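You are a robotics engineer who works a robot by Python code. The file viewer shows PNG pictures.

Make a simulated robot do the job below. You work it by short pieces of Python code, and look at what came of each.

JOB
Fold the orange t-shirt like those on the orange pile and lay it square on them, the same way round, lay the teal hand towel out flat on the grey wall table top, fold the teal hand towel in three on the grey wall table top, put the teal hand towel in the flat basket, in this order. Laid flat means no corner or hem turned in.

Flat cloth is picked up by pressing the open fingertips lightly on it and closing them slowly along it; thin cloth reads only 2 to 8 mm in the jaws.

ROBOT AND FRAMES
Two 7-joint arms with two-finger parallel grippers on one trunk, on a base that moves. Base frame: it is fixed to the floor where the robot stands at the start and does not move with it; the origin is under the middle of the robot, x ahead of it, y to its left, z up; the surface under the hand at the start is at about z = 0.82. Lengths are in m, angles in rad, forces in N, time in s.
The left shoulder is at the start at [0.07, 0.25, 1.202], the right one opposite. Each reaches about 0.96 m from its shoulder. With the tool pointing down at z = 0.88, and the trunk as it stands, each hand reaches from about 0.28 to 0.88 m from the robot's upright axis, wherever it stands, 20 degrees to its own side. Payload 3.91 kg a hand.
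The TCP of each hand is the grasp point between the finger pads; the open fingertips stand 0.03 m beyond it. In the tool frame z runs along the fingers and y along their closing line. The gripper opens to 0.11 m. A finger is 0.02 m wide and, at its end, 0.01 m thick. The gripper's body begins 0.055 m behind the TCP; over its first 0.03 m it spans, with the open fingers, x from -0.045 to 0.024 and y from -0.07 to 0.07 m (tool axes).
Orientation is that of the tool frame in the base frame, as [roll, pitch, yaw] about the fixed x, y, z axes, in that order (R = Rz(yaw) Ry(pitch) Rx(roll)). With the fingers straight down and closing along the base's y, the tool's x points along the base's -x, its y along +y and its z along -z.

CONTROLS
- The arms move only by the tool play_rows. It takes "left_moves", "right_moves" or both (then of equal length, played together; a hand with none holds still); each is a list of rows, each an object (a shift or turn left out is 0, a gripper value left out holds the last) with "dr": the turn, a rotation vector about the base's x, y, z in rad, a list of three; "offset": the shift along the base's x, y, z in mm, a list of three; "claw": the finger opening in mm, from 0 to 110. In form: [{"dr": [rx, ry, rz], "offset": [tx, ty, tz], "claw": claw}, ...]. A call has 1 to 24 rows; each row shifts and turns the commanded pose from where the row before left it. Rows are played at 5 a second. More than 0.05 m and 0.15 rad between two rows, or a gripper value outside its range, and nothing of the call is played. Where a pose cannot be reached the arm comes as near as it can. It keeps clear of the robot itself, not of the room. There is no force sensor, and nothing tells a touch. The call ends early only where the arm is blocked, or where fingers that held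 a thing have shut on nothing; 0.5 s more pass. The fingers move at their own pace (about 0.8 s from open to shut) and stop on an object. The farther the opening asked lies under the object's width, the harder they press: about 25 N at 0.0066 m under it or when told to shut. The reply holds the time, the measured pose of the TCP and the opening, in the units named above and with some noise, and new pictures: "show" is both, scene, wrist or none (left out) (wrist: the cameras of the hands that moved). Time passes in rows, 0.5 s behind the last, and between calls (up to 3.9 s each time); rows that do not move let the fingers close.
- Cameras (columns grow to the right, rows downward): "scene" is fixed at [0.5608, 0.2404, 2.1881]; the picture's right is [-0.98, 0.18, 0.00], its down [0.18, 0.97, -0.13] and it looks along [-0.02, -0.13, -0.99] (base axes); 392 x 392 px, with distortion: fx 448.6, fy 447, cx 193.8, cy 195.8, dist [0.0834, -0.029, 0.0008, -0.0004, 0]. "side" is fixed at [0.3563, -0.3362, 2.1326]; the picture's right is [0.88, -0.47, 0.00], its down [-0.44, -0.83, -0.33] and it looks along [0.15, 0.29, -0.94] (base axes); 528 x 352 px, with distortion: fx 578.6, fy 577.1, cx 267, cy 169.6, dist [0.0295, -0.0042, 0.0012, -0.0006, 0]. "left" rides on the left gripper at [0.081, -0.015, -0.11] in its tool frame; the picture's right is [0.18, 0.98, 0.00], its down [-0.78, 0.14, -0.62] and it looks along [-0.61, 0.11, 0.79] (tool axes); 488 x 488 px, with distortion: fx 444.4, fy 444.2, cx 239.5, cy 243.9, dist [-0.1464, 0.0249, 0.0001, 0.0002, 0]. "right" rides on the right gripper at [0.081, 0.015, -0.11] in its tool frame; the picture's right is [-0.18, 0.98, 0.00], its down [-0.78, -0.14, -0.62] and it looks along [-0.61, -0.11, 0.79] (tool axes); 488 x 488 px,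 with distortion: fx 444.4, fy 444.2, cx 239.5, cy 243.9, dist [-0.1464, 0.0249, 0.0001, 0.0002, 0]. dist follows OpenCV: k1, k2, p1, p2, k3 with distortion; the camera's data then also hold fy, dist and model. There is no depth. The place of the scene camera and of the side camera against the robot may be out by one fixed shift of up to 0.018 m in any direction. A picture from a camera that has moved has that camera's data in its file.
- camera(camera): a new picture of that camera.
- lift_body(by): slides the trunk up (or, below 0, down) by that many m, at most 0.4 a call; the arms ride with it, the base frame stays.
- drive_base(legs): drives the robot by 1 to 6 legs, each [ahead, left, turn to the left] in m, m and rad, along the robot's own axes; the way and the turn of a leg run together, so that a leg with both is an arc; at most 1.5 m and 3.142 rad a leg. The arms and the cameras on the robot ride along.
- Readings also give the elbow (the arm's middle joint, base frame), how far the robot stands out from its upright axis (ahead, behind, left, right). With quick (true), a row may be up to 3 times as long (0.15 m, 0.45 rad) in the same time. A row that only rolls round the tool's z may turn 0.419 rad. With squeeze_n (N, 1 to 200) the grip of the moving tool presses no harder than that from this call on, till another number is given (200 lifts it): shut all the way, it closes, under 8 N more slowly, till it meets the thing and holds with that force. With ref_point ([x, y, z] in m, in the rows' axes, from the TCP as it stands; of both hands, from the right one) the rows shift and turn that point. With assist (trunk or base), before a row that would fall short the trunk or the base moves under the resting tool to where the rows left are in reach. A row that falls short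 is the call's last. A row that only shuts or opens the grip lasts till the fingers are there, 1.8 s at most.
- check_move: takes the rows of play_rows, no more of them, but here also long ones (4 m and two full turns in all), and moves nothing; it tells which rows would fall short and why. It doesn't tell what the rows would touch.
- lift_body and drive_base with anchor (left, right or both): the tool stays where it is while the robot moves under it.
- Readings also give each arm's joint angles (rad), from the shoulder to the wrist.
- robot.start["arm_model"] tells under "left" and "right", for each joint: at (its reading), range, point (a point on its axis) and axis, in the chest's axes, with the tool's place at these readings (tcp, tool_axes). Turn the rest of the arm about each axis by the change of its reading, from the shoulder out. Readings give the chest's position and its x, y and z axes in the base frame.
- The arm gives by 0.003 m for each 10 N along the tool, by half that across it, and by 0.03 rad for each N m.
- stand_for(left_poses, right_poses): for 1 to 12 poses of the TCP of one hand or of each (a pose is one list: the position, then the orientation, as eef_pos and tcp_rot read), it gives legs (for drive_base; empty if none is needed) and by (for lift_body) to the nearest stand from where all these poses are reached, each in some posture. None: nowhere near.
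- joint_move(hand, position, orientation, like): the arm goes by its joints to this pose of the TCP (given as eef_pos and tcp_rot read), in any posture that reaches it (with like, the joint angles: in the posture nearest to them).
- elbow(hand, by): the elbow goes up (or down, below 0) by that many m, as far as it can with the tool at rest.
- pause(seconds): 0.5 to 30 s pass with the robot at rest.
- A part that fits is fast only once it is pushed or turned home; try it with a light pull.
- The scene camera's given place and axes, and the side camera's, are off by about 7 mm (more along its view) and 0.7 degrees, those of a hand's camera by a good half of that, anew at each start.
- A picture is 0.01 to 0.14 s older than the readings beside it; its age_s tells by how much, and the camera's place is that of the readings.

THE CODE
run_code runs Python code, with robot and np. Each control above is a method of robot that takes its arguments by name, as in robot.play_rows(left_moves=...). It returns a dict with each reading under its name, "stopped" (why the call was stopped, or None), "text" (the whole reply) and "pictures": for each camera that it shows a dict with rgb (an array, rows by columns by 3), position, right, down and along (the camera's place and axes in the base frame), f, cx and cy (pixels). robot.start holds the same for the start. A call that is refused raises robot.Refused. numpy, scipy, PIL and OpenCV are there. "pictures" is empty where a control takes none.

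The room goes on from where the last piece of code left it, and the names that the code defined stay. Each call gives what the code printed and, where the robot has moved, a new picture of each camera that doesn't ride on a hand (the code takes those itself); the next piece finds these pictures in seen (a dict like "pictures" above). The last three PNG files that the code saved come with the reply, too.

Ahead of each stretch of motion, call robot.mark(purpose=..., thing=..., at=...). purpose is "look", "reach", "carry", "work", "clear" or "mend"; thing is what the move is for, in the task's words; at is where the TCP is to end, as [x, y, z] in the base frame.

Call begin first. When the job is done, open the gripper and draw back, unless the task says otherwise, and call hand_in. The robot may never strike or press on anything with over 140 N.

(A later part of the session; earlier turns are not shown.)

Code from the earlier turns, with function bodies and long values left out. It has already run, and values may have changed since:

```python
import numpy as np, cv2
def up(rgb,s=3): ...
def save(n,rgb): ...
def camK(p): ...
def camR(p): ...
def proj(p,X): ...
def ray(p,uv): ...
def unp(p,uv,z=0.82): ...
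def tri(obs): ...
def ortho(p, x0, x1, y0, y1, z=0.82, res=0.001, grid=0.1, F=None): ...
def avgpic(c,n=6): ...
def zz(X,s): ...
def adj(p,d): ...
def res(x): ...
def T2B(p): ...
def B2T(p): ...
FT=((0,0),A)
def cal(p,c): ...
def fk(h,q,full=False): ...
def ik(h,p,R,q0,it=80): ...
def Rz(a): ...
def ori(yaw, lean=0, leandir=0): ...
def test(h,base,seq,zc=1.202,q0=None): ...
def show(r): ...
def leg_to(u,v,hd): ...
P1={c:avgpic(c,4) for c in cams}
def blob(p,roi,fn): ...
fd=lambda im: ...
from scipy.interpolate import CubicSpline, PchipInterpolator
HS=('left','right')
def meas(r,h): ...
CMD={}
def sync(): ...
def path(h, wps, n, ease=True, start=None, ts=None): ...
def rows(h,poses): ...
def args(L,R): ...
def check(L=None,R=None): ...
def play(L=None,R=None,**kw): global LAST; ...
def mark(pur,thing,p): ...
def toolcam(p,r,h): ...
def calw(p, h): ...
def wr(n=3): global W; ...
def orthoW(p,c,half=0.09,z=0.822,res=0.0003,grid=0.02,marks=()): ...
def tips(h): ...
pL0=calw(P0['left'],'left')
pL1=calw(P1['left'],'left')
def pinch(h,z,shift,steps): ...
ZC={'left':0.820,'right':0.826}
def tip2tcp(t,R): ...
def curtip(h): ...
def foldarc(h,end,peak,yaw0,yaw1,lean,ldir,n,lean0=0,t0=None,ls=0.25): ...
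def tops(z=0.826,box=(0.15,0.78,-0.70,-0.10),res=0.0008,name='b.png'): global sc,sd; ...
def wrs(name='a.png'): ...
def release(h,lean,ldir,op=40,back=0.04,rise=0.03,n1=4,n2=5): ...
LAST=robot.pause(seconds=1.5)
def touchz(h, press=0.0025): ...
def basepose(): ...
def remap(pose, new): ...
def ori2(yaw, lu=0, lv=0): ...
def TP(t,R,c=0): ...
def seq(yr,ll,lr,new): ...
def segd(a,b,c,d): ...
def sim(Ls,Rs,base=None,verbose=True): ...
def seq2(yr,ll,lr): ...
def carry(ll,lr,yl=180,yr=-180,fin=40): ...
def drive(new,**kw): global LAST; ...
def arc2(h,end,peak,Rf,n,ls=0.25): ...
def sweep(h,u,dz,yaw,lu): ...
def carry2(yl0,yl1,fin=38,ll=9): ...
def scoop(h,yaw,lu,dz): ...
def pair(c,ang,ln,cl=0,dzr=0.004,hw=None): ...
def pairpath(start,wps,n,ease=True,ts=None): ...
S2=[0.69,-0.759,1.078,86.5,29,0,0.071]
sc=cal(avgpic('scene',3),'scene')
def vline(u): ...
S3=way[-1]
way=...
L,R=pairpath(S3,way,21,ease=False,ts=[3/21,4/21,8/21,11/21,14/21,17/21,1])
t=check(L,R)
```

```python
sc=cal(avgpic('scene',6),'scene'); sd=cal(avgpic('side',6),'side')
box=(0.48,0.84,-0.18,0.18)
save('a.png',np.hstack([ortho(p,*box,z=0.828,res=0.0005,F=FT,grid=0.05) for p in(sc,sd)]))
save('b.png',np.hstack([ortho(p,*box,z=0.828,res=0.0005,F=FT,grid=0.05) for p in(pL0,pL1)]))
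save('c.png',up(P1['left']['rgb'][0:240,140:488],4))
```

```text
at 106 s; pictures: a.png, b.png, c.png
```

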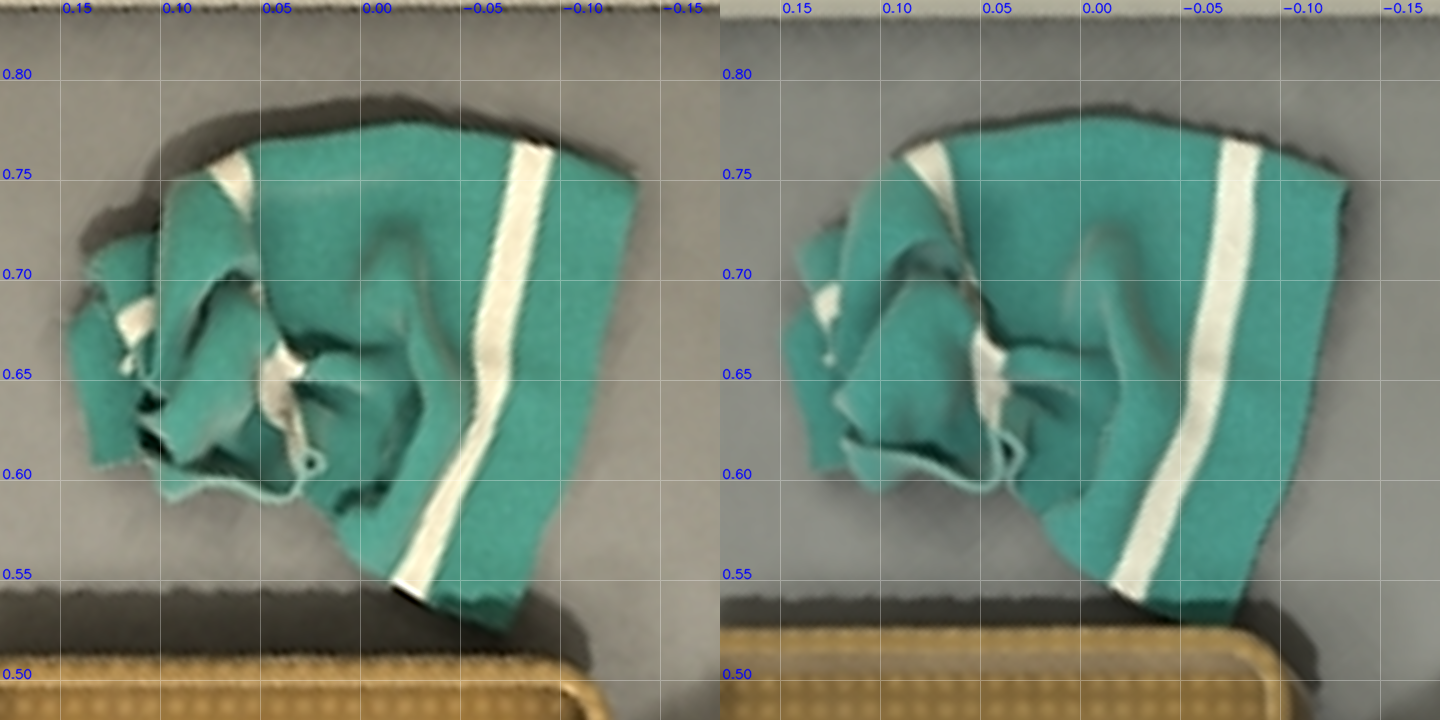

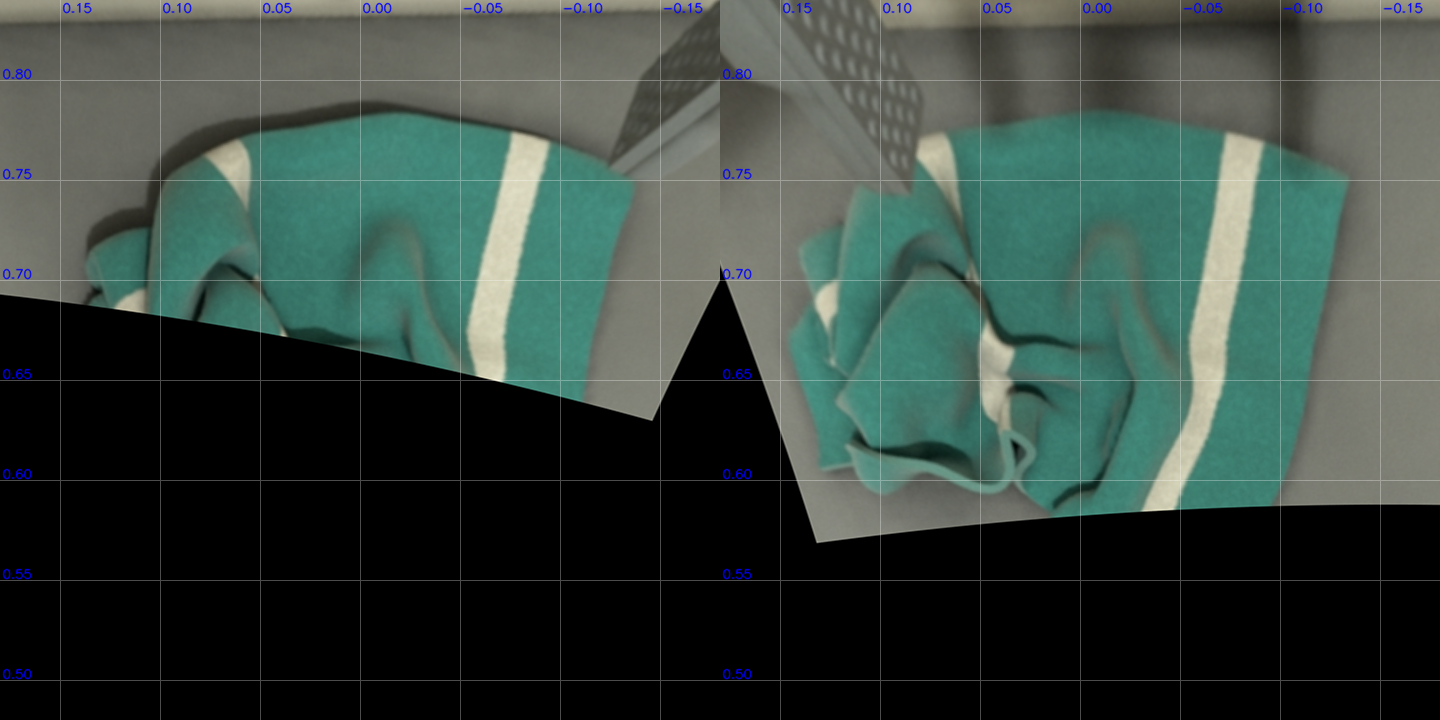

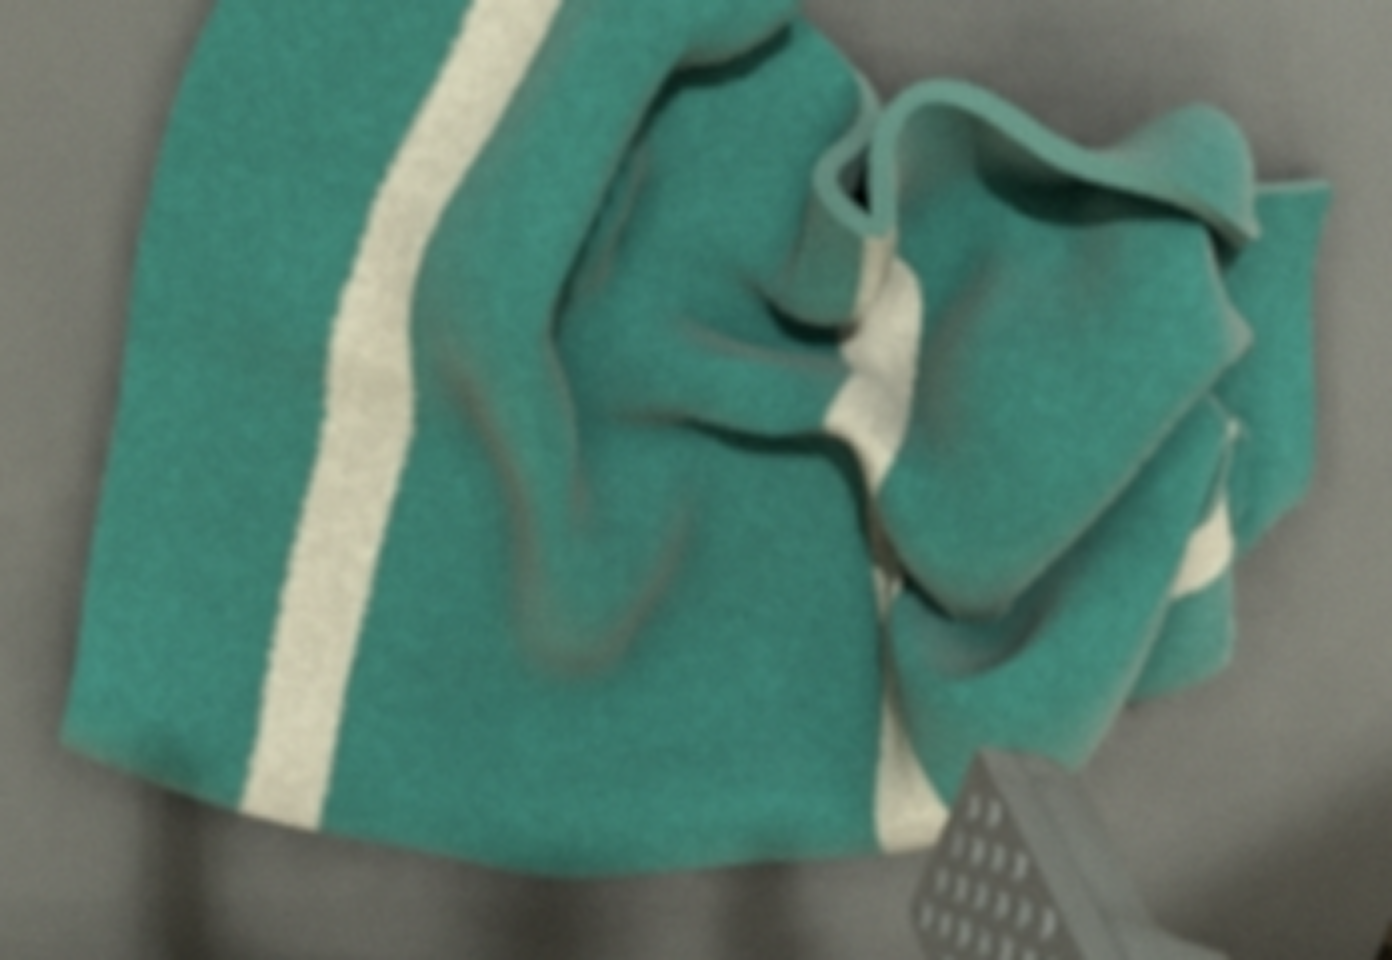

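```python
new=(-0.055,-0.235,20)
def ride(pose,new):
    b=basepose(); Rr=Rz(new[2]-b[2]); return [Rr@(pose[0]-[b[0],b[1],0])+[new[0],new[1],0],Rr@pose[1],pose[2]]
sL=ride(CMD['left'],new); sR=ride(CMD['right'],new); print(sL[0],sR[0])
tL=np.array([0.551,-0.066,0.823]); tR=np.array([0.731,-0.119,0.828])
for yl,yr in[(172,-4),(176,0)]:
    RL=ori2(yl,0,-4); RR=ori2(yr,0,-4)
    L=path('left',[TP((0.53,-0.15,0.95),ori2(215,0,0),44),TP(tL+[0,0,0.09],RL,44),TP(tL,RL,44)],12,start=sL); R=path('right',[TP((0.68,-0.25,0.94),ori2(-20,0,-4),44),TP(tR+[0,0,0.08],RR,44),TP(tR,RR,44)],12,start=sR)
    L+=[TP((0.56,-0.07,1.0),ori2(170,-8,-4)),TP((0.55,-0.12,1.25),Rz(-20)@ori2(180,-12,-15))]; R+=[TP((0.73,-0.13,1.0),ori2(-10,0,-10)),TP((0.735,-0.19,1.25),Rz(-20)@ori2(0,6,-25))]
    print(yl,yr,robot.check_move(**args([remap(p,new) for p in L],[remap(p,new) for p in R]))['text'])
sim(L[1::2],R[1::2],base=new)
```

```text
[ 0.51627626 -0.26026798  0.95398315] [ 0.61584553 -0.36893543  0.95798315]
172 -4 every row is in reach
176 0 every row is in reach
[ 0.52 -0.24  0.97] [ 0.64 -0.34  0.97] err 0.000 0.000 gap 0.011 body-cam [-0.2  1.4 -2.3  1.8  2.7] [ 1.   1.7 -1.6  1.4 -1.5]
[ 0.52 -0.21  0.98] [ 0.66 -0.28  0.97] err 0.000 0.000 gap -0.002 body-cam [-0.1  1.4 -2.1  1.8  2.3] [ 0.8  1.5 -1.6  1.5 -1.7]
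[ 0.53 -0.17  0.98] [ 0.7  -0.21  0.97] err 0.000 0.000 gap 0.018 body-cam [-0.1  1.3 -2.   1.8  1.7] [ 0.6  1.3 -1.6  1.5 -1.9]
[ 0.54 -0.11  0.97] [ 0.73 -0.13  0.95] err 0.000 0.000 gap 0.016 cam-cam [ 0.   1.3 -1.9  1.8  1.2] [ 0.4  0.9 -1.7  1.5 -2.1]
[ 0.55 -0.07  0.94] [ 0.73 -0.12  0.91] err 0.000 0.000 gap 0.012 cam-cam [ 0.1  1.3 -1.9  1.7  0.7] [ 0.3  0.8 -1.7  1.4 -2.3]
[ 0.55 -0.07  0.85] [ 0.73 -0.12  0.86] err 0.000 0.000 gap 0.004 cam-cam [ 0.1  1.2 -2.   1.6  0.7] [ 0.3  0.8 -1.7  1.4 -2.3]
[ 0.54 -0.13  1.28] [ 0.73 -0.2   1.28] err 0.000 0.000 gap 0.037 cam-cam [-0.   1.3 -1.8  1.9  0.5] [ 0.5  1.  -1.4  1.7 -1.9]
at 106 s; pictures: scene, side
```

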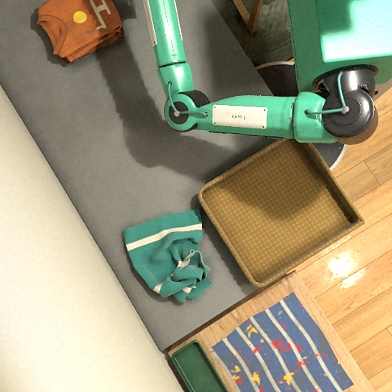

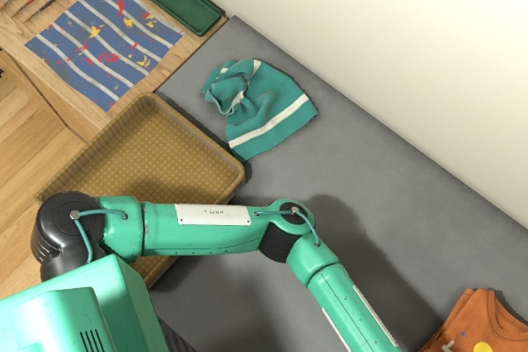

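```python
def drive(new,**kw):
    global LAST
    LAST=robot.drive_base(legs=[leg_to(*new)],**kw); show(LAST)
    b0=drive.b0; Rr=Rz(basepose()[2]-b0)
    for h in HS:
        if kw.get('anchor') in (h,'both'): continue
        CMD[h][0]=meas(LAST,h)[0]+Rz(basepose()[2]+26)@np.array([0.001,-0.0008,-0.001]); CMD[h][1]=Rr@CMD[h][1]
    drive.b0=basepose()[2]
    if LAST['stopped']: sync()
drive.b0=basepose()[2]
mark('reach','teal hand towel',tL+[0,0,0.03])
drive(new)
RL=ori2(176,-5,-4); RR=ori2(-2,0,-12)
L=path('left',[TP((0.52,-0.13,0.95),ori2(225,-5,3),44),TP(tL+[0,0,0.085],RL,44),TP(tL+[0,0,0.04],RL,44)],22,ts=[0.42,0.85,1])
R=path('right',[TP((0.665,-0.30,0.935),ori2(-28,0,-10),44),TP(tR+[-0.005,-0.03,0.06],RR,44),TP(tR+[0,0,0.035],RR,44)],22,ts=[0.42,0.85,1])
t=check(L,R); sim(L[1::3]+L[-1:],R[1::3]+R[-1:])
```

```text
left T [ 0.5155 -0.2591  0.956 ] open 0.0381 q [ 1.1  -0.22 -1.23  1.42 -2.38  1.78  3.02] elb [0.29 0.05 1.03]
right T [ 0.616  -0.368   0.9592] open 0.0378 q [ 1.34  1.15 -1.42  1.81 -1.58  1.29 -1.34] elb [ 0.39 -0.72  1.16]
t 109.0 base [-0.0558 -0.2328] 19.95 chest z 1.2028 stopped None
left_moves max step 15.8 0.157
right_moves max step 25.4 0.06
every row is in reach
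[ 0.52 -0.24  0.96] [ 0.62 -0.36  0.96] err 0.000 0.000 gap 0.042 body-cam [-0.2  1.4 -2.3  1.8  2.8] [ 1.1  1.7 -1.6  1.3 -1.4]
[ 0.52 -0.19  0.97] [ 0.64 -0.35  0.96] err 0.000 0.000 gap 0.058 body-cam [-0.1  1.5 -2.2  1.8  2.5] [ 1.   1.7 -1.6  1.3 -1.5]
[ 0.52 -0.15  0.98] [ 0.65 -0.32  0.96] err 0.000 0.000 gap 0.069 body-cam [ 0.   1.5 -2.1  1.8  2. ] [ 0.9  1.6 -1.6  1.4 -1.6]
[ 0.52 -0.11  0.98] [ 0.68 -0.28  0.96] err 0.000 0.000 gap 0.073 body-cam [ 0.1  1.5 -2.   1.8  1.5] [ 0.8  1.5 -1.6  1.4 -1.8]
[ 0.54 -0.08  0.96] [ 0.71 -0.22  0.94] err 0.000 0.000 gap 0.065 body-cam [ 0.1  1.4 -2.   1.7  1.2] [ 0.6  1.3 -1.6  1.4 -2. ]
[ 0.55 -0.07  0.94] [ 0.72 -0.16  0.92] err 0.000 0.000 gap 0.064 hand-cam [ 0.1  1.4 -2.   1.7  0.8] [ 0.5  1.1 -1.6  1.3 -2.2]
[ 0.55 -0.07  0.91] [ 0.73 -0.14  0.9 ] err 0.000 0.000 gap 0.035 cam-cam [ 0.1  1.3 -2.   1.6  0.8] [ 0.4  0.9 -1.6  1.3 -2.2]
[ 0.55 -0.07  0.89] [ 0.73 -0.13  0.89] err 0.000 0.000 gap 0.024 cam-cam [ 0.1  1.3 -2.   1.6  0.8] [ 0.4  0.9 -1.6  1.3 -2.2]
at 109 s; pictures: scene, side
```

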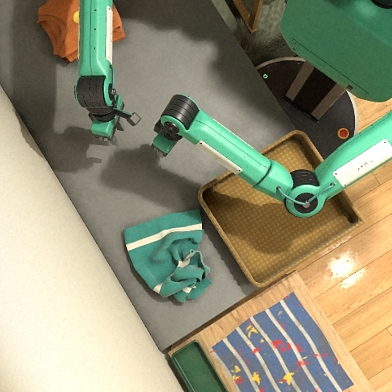

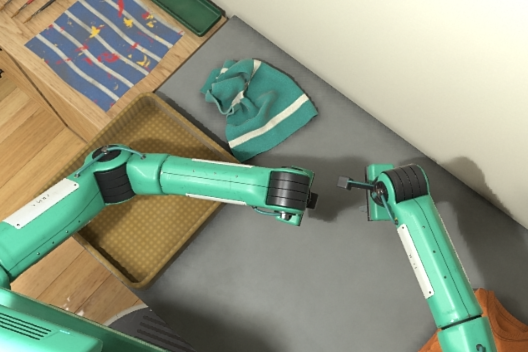

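```python
L=path('left',[TP((0.52,-0.13,0.95),ori2(225,-5,3),44),TP(tL+[0,0,0.085],RL,44),TP(tL+[0,0,0.04],RL,44)],24,ts=[0.45,0.86,1])
R=path('right',[TP((0.665,-0.30,0.935),ori2(-28,0,-10),44),TP(tR+[-0.005,-0.03,0.06],RR,44),TP(tR+[0,0,0.035],RR,44)],24,ts=[0.45,0.86,1])
t=check(L,R)
if 'every row' in t:
    play(L,R); wr(); wrs()
    save('c.png',np.hstack([orthoW(W[h],curtip(h),z=ZC[h]+0.002,marks=tips(h)) for h in HS]))
```

```text
left_moves max step 13.6 0.137
right_moves max step 24.3 0.058
every row is in reach
left T [ 0.5468 -0.0675  0.8935] open 0.044 q [ 1.26  0.13 -1.44  1.37 -2.    1.59  0.79] elb [0.27 0.19 1.08]
right T [ 0.7302 -0.1249  0.8929] open 0.0449 q [ 1.34  0.4  -1.45  0.98 -1.63  1.31 -2.21] elb [ 0.49 -0.45  1.12]
t 114.4 base [-0.0558 -0.2328] 19.95 chest z 1.2031 stopped None
   left dev mm [-1.6  0.5  0.7] deg [-0.2  0.4  0.2]
   right dev mm [-0.8  0.4  0.6] deg [-0.2  0.2  0.3]
at 114 s; pictures: scene, side, a.png, c.png
```

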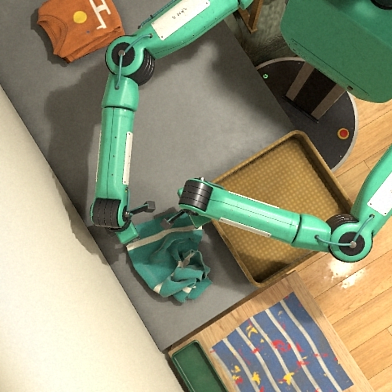

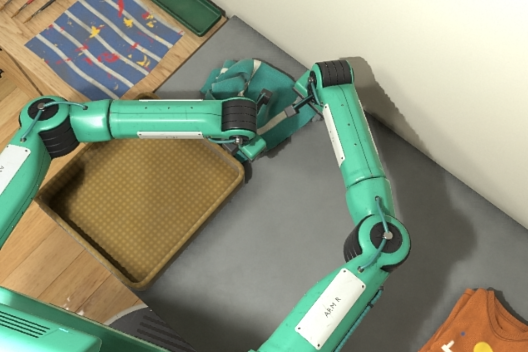

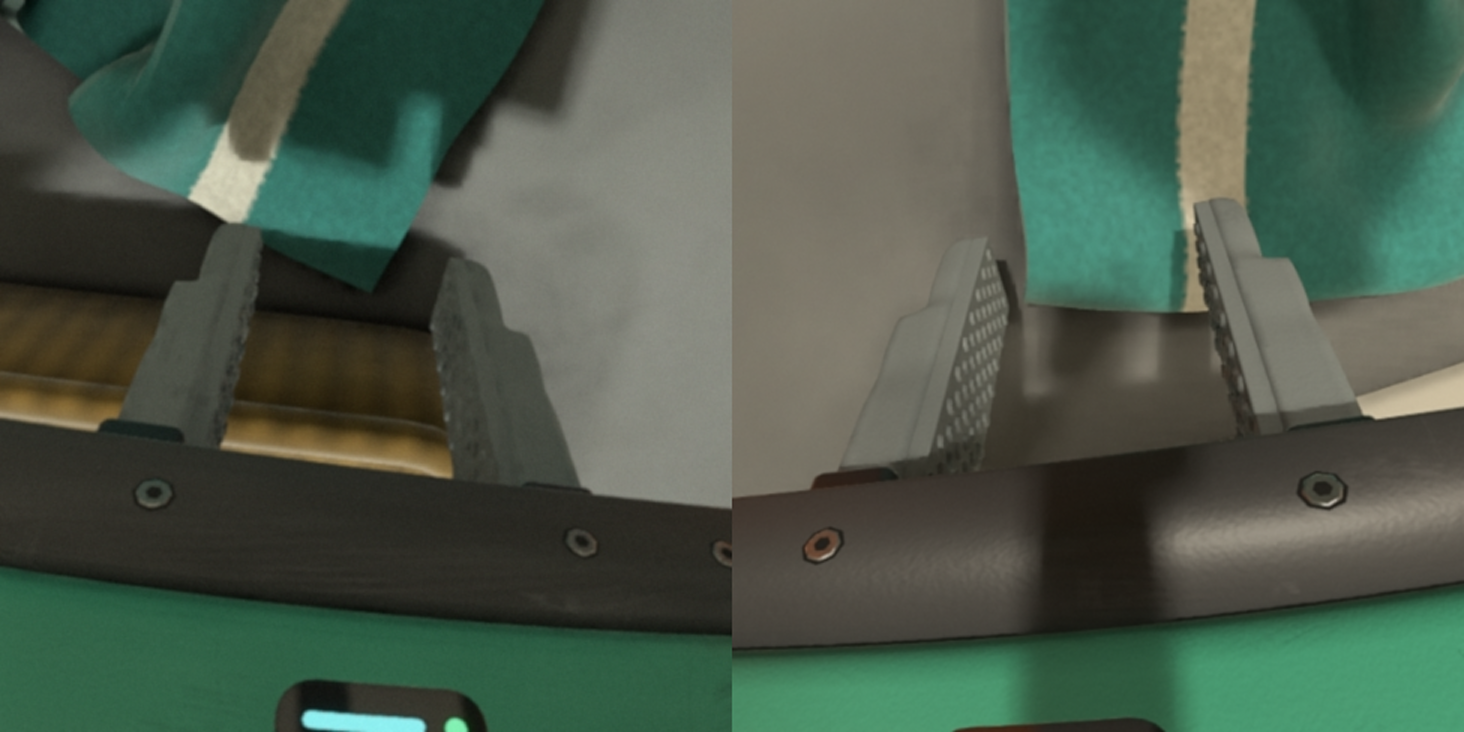

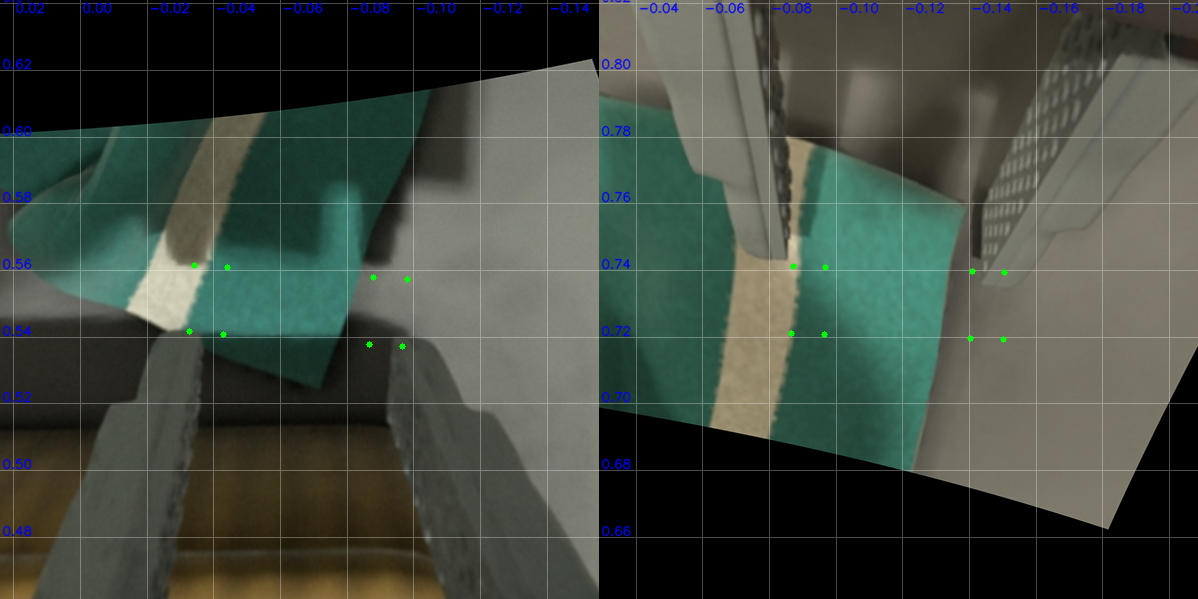

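```python
RL=ori2(179,-5,-3); RR=ori2(1,0,-6)
L=path('left',[TP((0.552,-0.0665,0.8175),RL,44)],5); R=path('right',[TP((0.740,-0.119,0.823),RR,44)],5)
t=check(L,R)
def scoop2(h,f0,shift,dz,steps=(40,35,30,25,20,15,8,0,0)):
    t0=curtip(h)+[0,0,dz]; out=[]; c0=CMD[h][2]
    for o in steps:
        f=min(1,(c0-o)/(c0-15)*1.05); out.append(TP(t0+np.array(shift)*f,f0(f),o))
    return out
if 'every row' in t:
    play(L,R)
    zl,gl=touchz('left',0.003); zr,gr=touchz('right',0.003)
    if gl>0.0007 and gr>0.0007:
        play(scoop2('left',lambda f:ori2(179,-5,-3-6*f),(0,0.016,0),zl-CMD['left'][0][2]),scoop2('right',lambda f:ori2(1,0,-6-7*f),(0,0.016,0),zr-CMD['right'][0][2]))
    wr(); wrs()
```

```text
left_moves max step 11.3 0.014
right_moves max step 10.1 0.029
every row is in reach
left T [ 0.5475 -0.0679  0.8496] open 0.0442 q [ 1.21  0.12 -1.47  1.32 -2.04  1.52  0.82] elb [0.27 0.18 1.06]
right T [ 0.7383 -0.1217  0.8578] open 0.0442 q [ 1.33  0.31 -1.5   0.84 -1.67  1.32 -2.29] elb [ 0.49 -0.41  1.11]
t 116.3 base [-0.0559 -0.2328] 19.95 chest z 1.203 stopped None
   left dev mm [-1.9  0.1  2.3] deg [0.3 0.3 0. ]
   right dev mm [-1.7  0.4  5. ] deg [ 0.2 -0.3 -0. ]
left give mm 1.8
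right give mm 3.5
left T [ 0.5481 -0.0563  0.8497] open 0.0081 q [ 1.23  0.11 -1.51  1.31 -2.07  1.56  0.83] elb [0.27 0.18 1.07]
right T [ 0.7391 -0.1096  0.8576] open 0.0086 q [ 1.3   0.33 -1.45  0.85 -1.63  1.25 -2.32] elb [ 0.49 -0.42  1.1 ]
t 123.3 base [-0.0558 -0.2328] 19.95 chest z 1.2031 stopped None
   left dev mm [-1.3 -1.2  3.9] deg [-0.3  0.2  0.1]
   right dev mm [-0.9  0.2  4.9] deg [ 0.1 -0.1 -0.1]
at 123 s; pictures: scene, side, a.png
```

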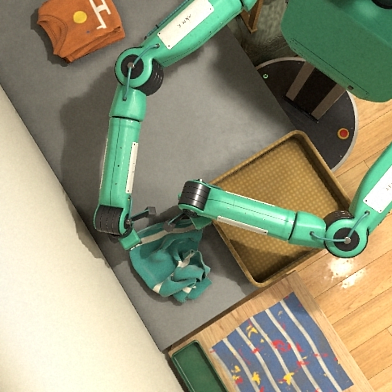

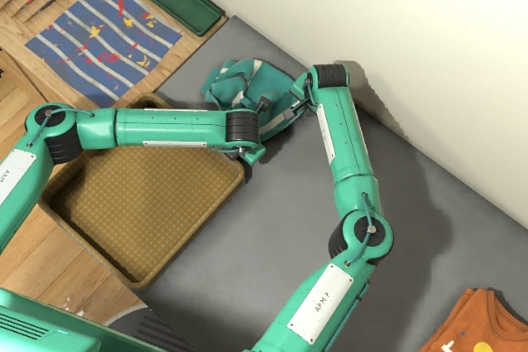

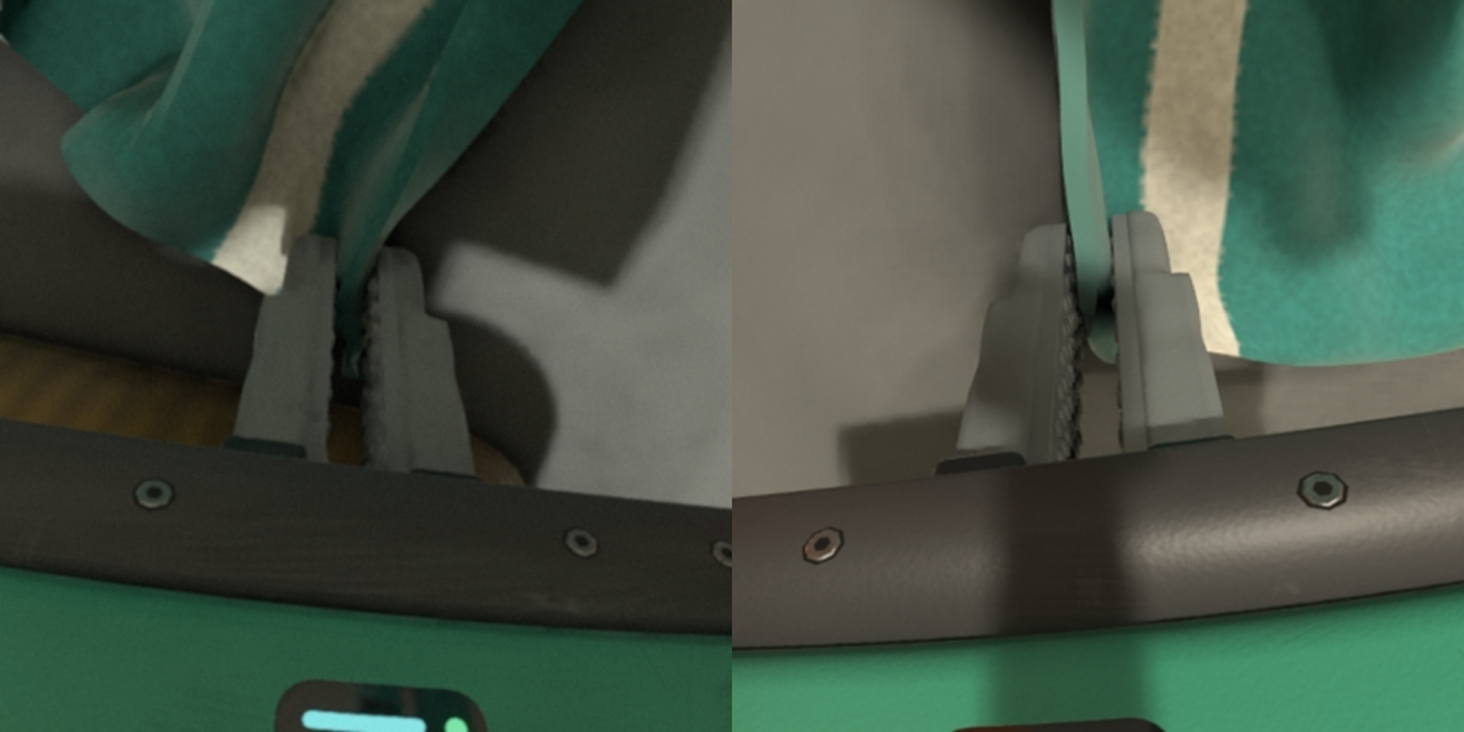

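```python
def tpair(c,ang,ln,cl,hw,lo=10,tw=0,dzr=0.005):
    Q=Rz(ang); c=np.array(c,float)
    return TP(c+Q@[-hw,0,0],Q@ori2(180+tw,-lo,ln),cl),TP(c+Q@[hw,0,0]+[0,0,dzr],Q@ori2(tw,lo,ln),cl)
print(curtip('left'),curtip('right'))
new2=(-0.052,-0.233,0)
w=[tpair((0.643,-0.072,0.90),-17,-10,0,0.0975,5,14),tpair((0.65,-0.05,1.05),-30,-17,0,0.098,9,7),tpair((0.675,-0.035,1.19),-55,-25,0,0.099,10,0),tpair((0.70,-0.05,1.255),-70,-28,0,0.099,10,0)]
ts=[0.18,0.48,0.8,1]
L=path('left',[p[0] for p in w],24,ts=ts); R=path('right',[p[1] for p in w],24,ts=ts)
t=check(L,R); sim(L[1::3]+L[-1:],R[1::3]+R[-1:])
print([round(np.linalg.norm((l[0]+0.03*l[1][:,2])-(r[0]+0.03*r[1][:,2])),3) for l,r in zip(L,R)])
print(ride(L[-1],new2)[0],ride(R[-1],new2)[0])
fut=[tpair((0.74,-0.325,1.19),-90,-28,0,0.099),tpair((0.55,-0.325,1.03),-90,-28,0,0.099),tpair((0.325,-0.325,0.835),-90,-28,0,0.099),tpair((0.26,-0.325,0.84),-90,-3,0,0.099),tpair((0.5,-0.325,0.9),-90,0,0,0.099),tpair((0.69,-0.325,0.82),-90,4,0,0.099),tpair((0.56,-0.325,0.92),-90,-10,0,0.099),tpair((0.46,-0.325,0.835),-90,-35,0,0.099),tpair((0.30,-0.325,0.82),-90,-10,0,0.099),tpair((0.53,-0.325,0.84),-90,35,0,0.099)]
print(robot.check_move(**args(L[5::6]+[remap(p[0],new2) for p in fut],R[5::6]+[remap(p[1],new2) for p in fut]))['text'])
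```

```text
[ 0.552      -0.0505      0.81625512] [ 0.74       -0.103       0.82346434]
left_moves max step 27.0 0.094
right_moves max step 25.7 0.091
every row is in reach
[ 0.55 -0.05  0.87] [ 0.74 -0.11  0.88] err 0.000 0.000 gap 0.023 cam-cam [ 0.1  1.3 -2.1  1.6  0.8] [ 0.3  0.8 -1.6  1.3 -2.3]
[ 0.55 -0.05  0.92] [ 0.74 -0.11  0.93] err 0.000 0.000 gap 0.025 cam-cam [ 0.2  1.4 -2.   1.6  0.8] [ 0.3  0.8 -1.6  1.4 -2.3]
[ 0.55 -0.04  0.99] [ 0.74 -0.11  0.99] err 0.000 0.000 gap 0.024 cam-cam [ 0.2  1.5 -2.   1.7  0.7] [ 0.3  0.9 -1.6  1.4 -2.1]
[ 0.55 -0.01  1.06] [ 0.73 -0.11  1.07] err 0.000 0.000 gap 0.032 cam-cam [ 0.2  1.5 -2.   1.7  0.5] [ 0.4  1.  -1.5  1.5 -1.9]
[0.57 0.02 1.14] [ 0.73 -0.11  1.14] err 0.000 0.000 gap 0.034 cam-cam [ 0.3  1.5 -1.9  1.7  0.1] [ 0.4  1.1 -1.5  1.5 -1.6]
[0.6  0.04 1.2 ] [ 0.73 -0.12  1.2 ] err 0.000 0.000 gap 0.038 cam-cam [ 0.3  1.4 -1.9  1.6 -0.2] [ 0.5  1.1 -1.6  1.5 -1.3]
[0.62 0.04 1.24] [ 0.72 -0.14  1.25] err 0.000 0.000 gap 0.035 cam-cam [ 0.3  1.3 -1.8  1.6 -0.5] [ 0.5  1.2 -1.6  1.5 -1.1]
[0.65 0.04 1.27] [ 0.72 -0.15  1.28] err 0.000 0.000 gap 0.036 cam-cam [ 0.2  1.1 -1.8  1.5 -0.7] [ 0.5  1.2 -1.7  1.5 -0.9]
[0.65 0.04 1.28] [ 0.72 -0.15  1.29] err 0.000 0.000 gap 0.037 cam-cam [ 0.2  1.1 -1.8  1.5 -0.7] [ 0.5  1.2 -1.7  1.5 -0.9]
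[np.float64(0.195), np.float64(0.195), np.float64(0.195), np.float64(0.195), np.float64(0.195), np.float64(0.195), np.float64(0.195), np.float64(0.195), np.float64(0.195), np.float64(0.195), np.float64(0.196), np.float64(0.196), np.float64(0.197), np.float64(0.197), np.float64(0.198), np.float64(0.199), np.float64(0.199), np.float64(0.198), np.float64(0.196), np.float64(0.196), np.float64(0.196), np.float64(0.196), np.float64(0.197), np.float64(0.198)]
[ 0.70686019 -0.21485036  1.28108601] [ 0.7070313  -0.42326918  1.28608601]
right hand would fall short: row 7, 8 (row 7: joint 4 at its end (1 is at the shoulder); short by 0.05 m and 0.0 rad; another posture of the arm reaches the last pose; with assist the robot looks for a place from which the rows are in reach)
at 123 s; pictures: scene, side
```

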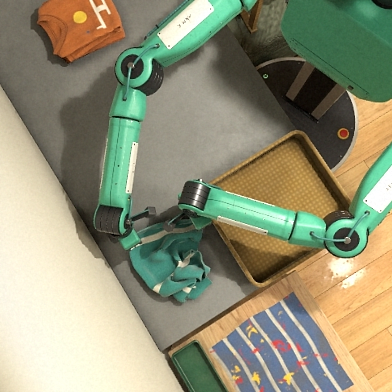

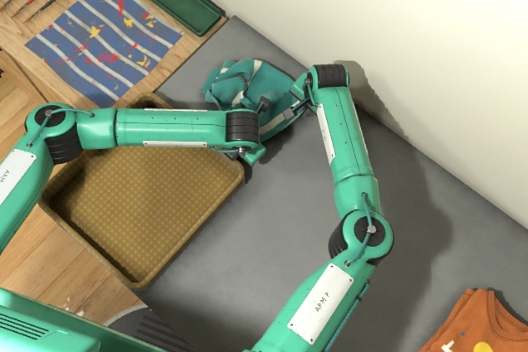

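```python
w[-1]=tpair((0.685,-0.05,1.255),-68,-22,0,0.099,10,0); w[-2]=tpair((0.67,-0.035,1.19),-54,-21,0,0.099,10,0)
L=path('left',[p[0] for p in w],24,ts=ts); R=path('right',[p[1] for p in w],24,ts=ts)
t=check(L,R)
if 'every row' in t:
    mark('carry','teal hand towel',(0.66,-0.325,0.87))
    play(L,R); wr(); wrs()
    save('b.png',np.hstack([up(avgpic('scene',2)['rgb'][150:350,60:260],4),up(avgpic('side',2)['rgb'][0:200,170:370],4)]))
```

```text
left_moves max step 27.0 0.089
right_moves max step 25.7 0.087
every row is in reach
left T [0.6349 0.043  1.2836] open 0.0064 q [ 1.8   0.2  -1.24  1.1  -1.74  1.64 -0.68] elb [0.26 0.22 1.3 ]
right T [ 0.7131 -0.1502  1.2886] open 0.007 q [ 1.85  0.52 -1.33  1.2  -1.57  1.6  -0.93] elb [ 0.48 -0.49  1.31]
t 128.8 base [-0.0559 -0.2328] 19.95 chest z 1.2035 stopped None
   left dev mm [-0.8  0.5  1.2] deg [0.  0.1 0.3]
   right dev mm [-0.7  0.6  1.2] deg [-0.4  0.2  0.3]
at 130 s; pictures: scene, side, a.png, b.png
```

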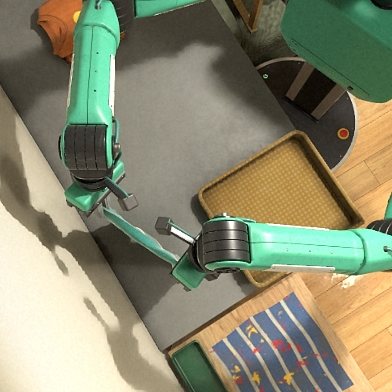

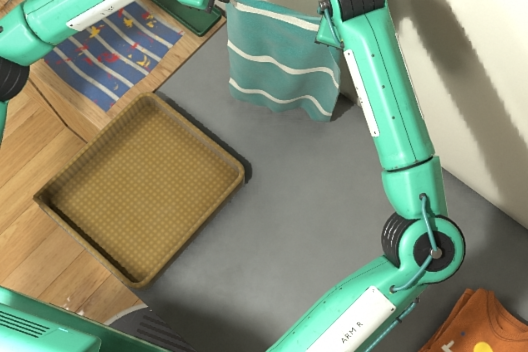

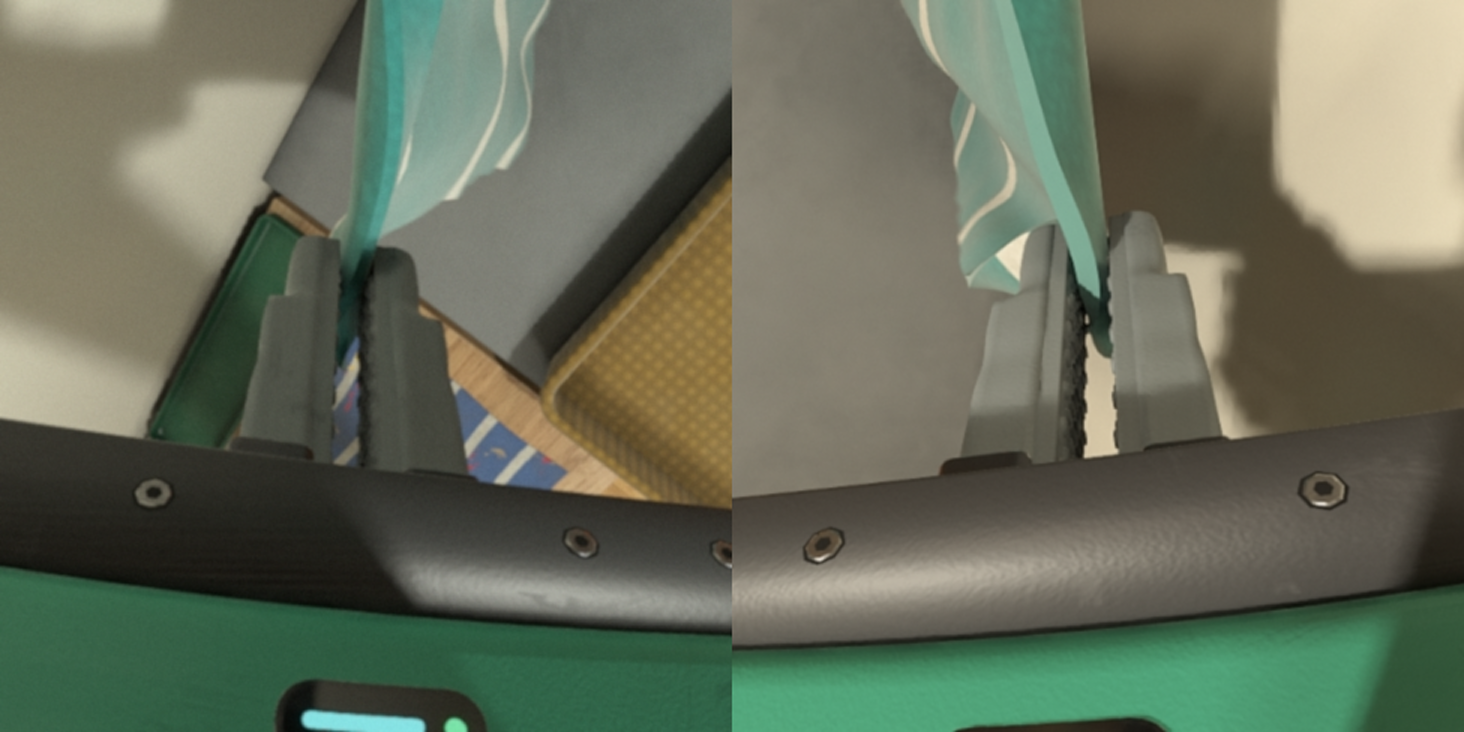

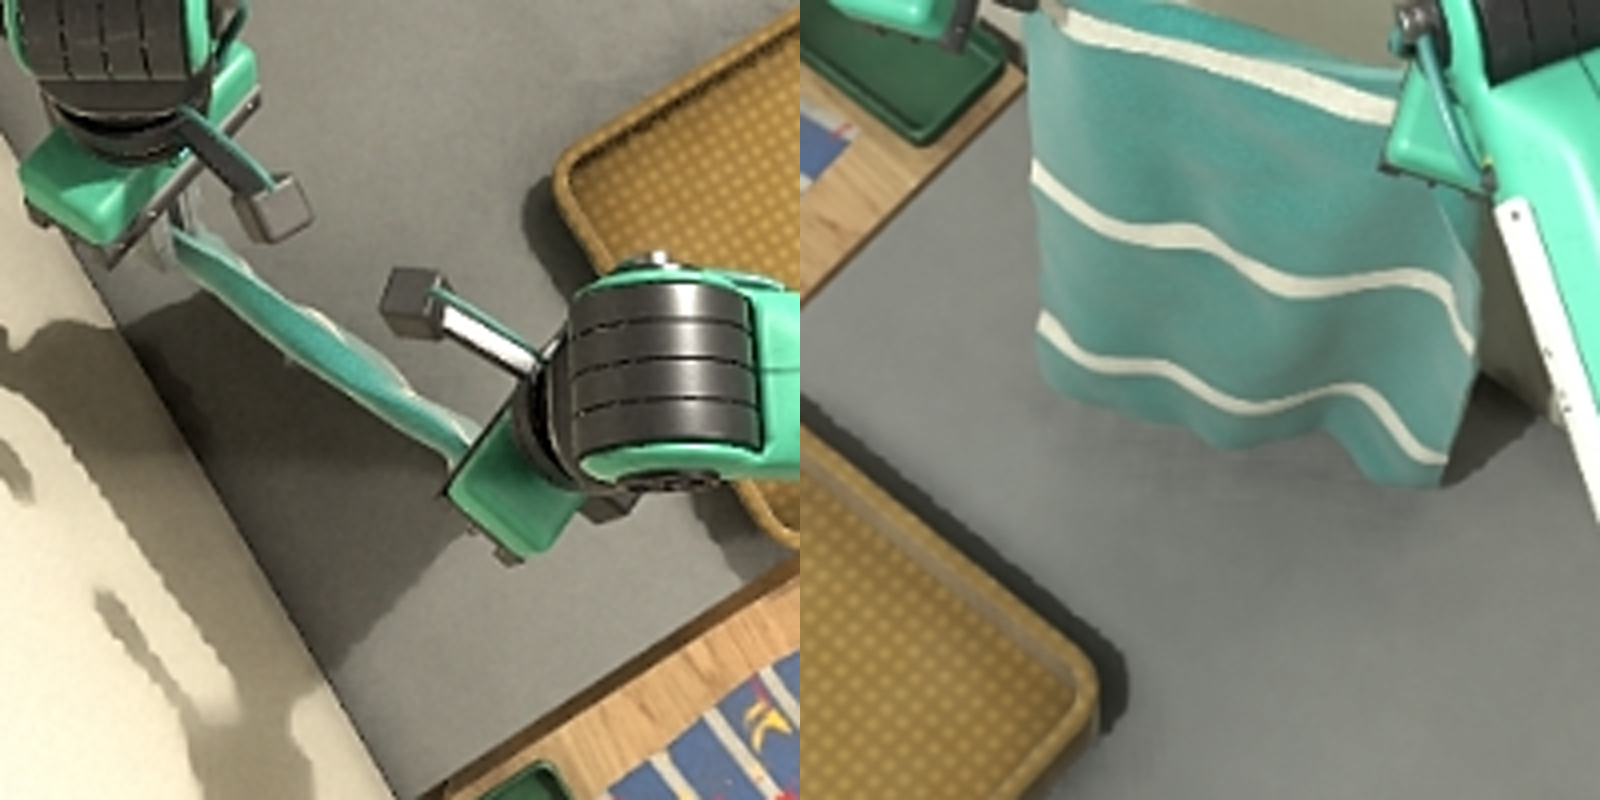

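```python
sd=cal(avgpic('side',3),'side'); a_,b_=curtip('left'),curtip('right'); nrm=np.cross(b_-a_,[0,0,1]); nrm/=np.linalg.norm(nrm)
def onplane(p,uv):
    d=B2T(ray(p,uv)[0]); o=B2T(p['position']); return o+d*((a_-o)@nrm)/(d@nrm)
for nme,px in {'bottom L':(1042,372),'bottom R':(1440,486),'s3 L':(1040,322),'s3 R':(1446,458),'s2 L':(1033,170),'s2 R':(1472,345),'s1':(1200,62)}.items():
    print(nme,np.round(onplane(sd,np.array([170,0])+zz((px[0]-800,px[1]),4)),3))
new2=(-0.062,-0.233,-1)
print(ride(CMD['left'],new2)[0],ride(CMD['right'],new2)[0])
VC=-0.325
fut=[tpair((u,VC,z),-90,ln,0,0.099) for u,z,ln in[(0.45,1.26,0),(0.20,1.25,15),(0.22,1.19,18),(0.40,1.05,20),(0.60,0.88,14),(0.66,0.835,12),(0.73,0.835,-12),(0.675,0.82,4),(0.56,0.92,-10),(0.45,0.835,-35),(0.37,0.84,-5),(0.285,0.82,-6),(0.285,0.82,-12),(0.52,0.84,35)]]
print(robot.check_move(**args([remap(p[0],new2) for p in fut],[remap(p[1],new2) for p in fut]))['text'])
```

```text
bottom L [0.641 0.059 0.857]
bottom R [ 0.736 -0.177  0.866]
s3 L [0.642 0.056 0.923]
s3 R [ 0.736 -0.177  0.905]
s2 L [0.645 0.049 1.092]
s2 R [ 0.736 -0.176  1.045]
s1 [ 0.679 -0.035  1.23 ]
[ 0.6822925  -0.22323619  1.28239294] [ 0.68610099 -0.43162028  1.28739294]
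every row is in reach
at 134 s; pictures: scene, side
```

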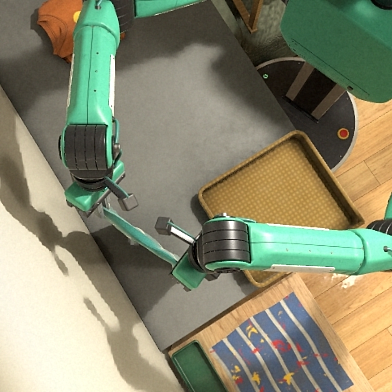

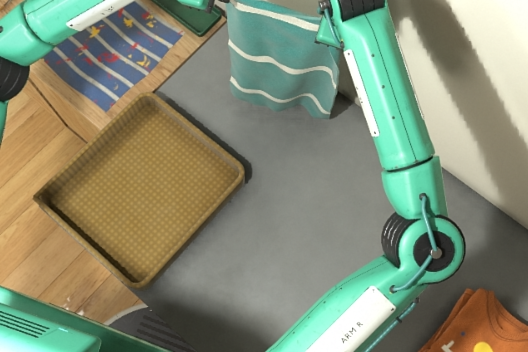

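```python
mark('carry','teal hand towel',(0.66,-0.325,0.862))
drive(new2)
def tpath(start,wps,n,ease=True,ts=None):
    X=np.array([start]+wps,float)   # u v z angle lean claw halfwidth
    if ts is None:
        d=np.maximum(np.linalg.norm(np.diff(X[:,:3],axis=0),axis=1),np.maximum(np.abs(np.diff(X[:,3])),np.abs(np.diff(X[:,4])))*0.004); t=np.r_[0,np.cumsum(d)]; t/=t[-1]
    else: t=np.r_[0,ts]
    s=np.arange(1,n+1)/n
    if ease: s=0.5*s+0.5*(3*s*s-2*s**3)
    Y=PchipInterpolator(t,X)(s); ps=[tpair(y[:3],y[3],y[4],y[5],y[6]) for y in Y]
    return [p[0] for p in ps],[p[1] for p in ps]
a_,b_=curtip('left'),curtip('right'); c=(a_+b_)/2; ang=np.degrees(np.arctan2(b_[1]-a_[1],b_[0]-a_[0])); print(c,ang)
T0=[c[0],c[1],1.255,ang,-22,0,0.099]; T1=[0.195,VC,1.245,-90,15,0,0.100]
L,R=tpath(T0,[[0.45,VC,1.26,-90,-4,0,0.100],T1],24)
t=check(L,R)
if 'every row' in t:
    play(L,R)
    T2=[0.66,VC,0.832,-90,12,0,0.100]
    L,R=tpath(T1,[[0.21,VC,1.215,-90,16,0,0.1],[0.26,VC,1.175,-90,18,0,0.1],[0.36,VC,1.10,-90,20,0,0.1],[0.48,VC,1.0,-90,20,0,0.1],[0.595,VC,0.895,-90,16,0,0.1],T2],24)
    t=check(L,R)
    if 'every row' in t: play(L,R)
wr(); wrs(); tops(z=0.824,box=(0.12,0.80,-0.60,-0.08))
```

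```text
left T [ 0.6823 -0.2292  1.283 ] open 0.0064 q [ 1.8   0.2  -1.24  1.1  -1.74  1.64 -0.68] elb [0.4  0.07 1.3 ]
right T [ 0.6848 -0.4376  1.2879] open 0.007 q [ 1.85  0.52 -1.33  1.2  -1.58  1.6  -0.93] elb [ 0.34 -0.67  1.31]
t 135.6 base [-0.0597 -0.2328] -1.3 chest z 1.2035 stopped None
[ 0.69585413 -0.33353609  1.25705706] -89.29097090043291
left_moves max step 25.1 0.034
right_moves max step 25.1 0.034
every row is in reach
left T [ 0.201  -0.2187  1.2743] open 0.0064 q [ 1.98  0.42 -1.14  2.17 -0.74  1.55  0.4 ] elb [0.36 0.15 1.36]
right T [ 0.2007 -0.4293  1.2796] open 0.0068 q [ 2.05  0.95 -1.18  2.3  -0.53  1.74  0.04] elb [ 0.21 -0.8   1.33]
t 140.9 base [-0.0596 -0.2327] -1.3 chest z 1.2033 stopped None
   left dev mm [-1.7  1.   0.8] deg [ 0.4 -0.1  0.1]
   right dev mm [-2.   0.9  1.1] deg [-0. -0.  0.]
left_moves max step 32.5 0.017
right_moves max step 32.5 0.017
every row is in reach
left T [ 0.6648 -0.2183  0.8612] open 0.0062 q [ 1.35  0.11 -1.58  0.77 -1.44  1.44 -0.9 ] elb [0.4  0.03 1.12]
right T [ 0.6648 -0.429   0.867 ] open 0.007 q [ 1.37  0.38 -1.6   0.91 -1.4   1.47 -1.08] elb [ 0.37 -0.62  1.13]
t 146.3 base [-0.0596 -0.2327] -1.3 chest z 1.2035 stopped None
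   left dev mm [-1.3  1.5  0.3] deg [ 0.3 -0.   0. ]
   right dev mm [-1.4  1.2  1.1] deg [ 0.1 -0.1  0.3]
at 146 s; pictures: scene, side, a.png, b.png
```

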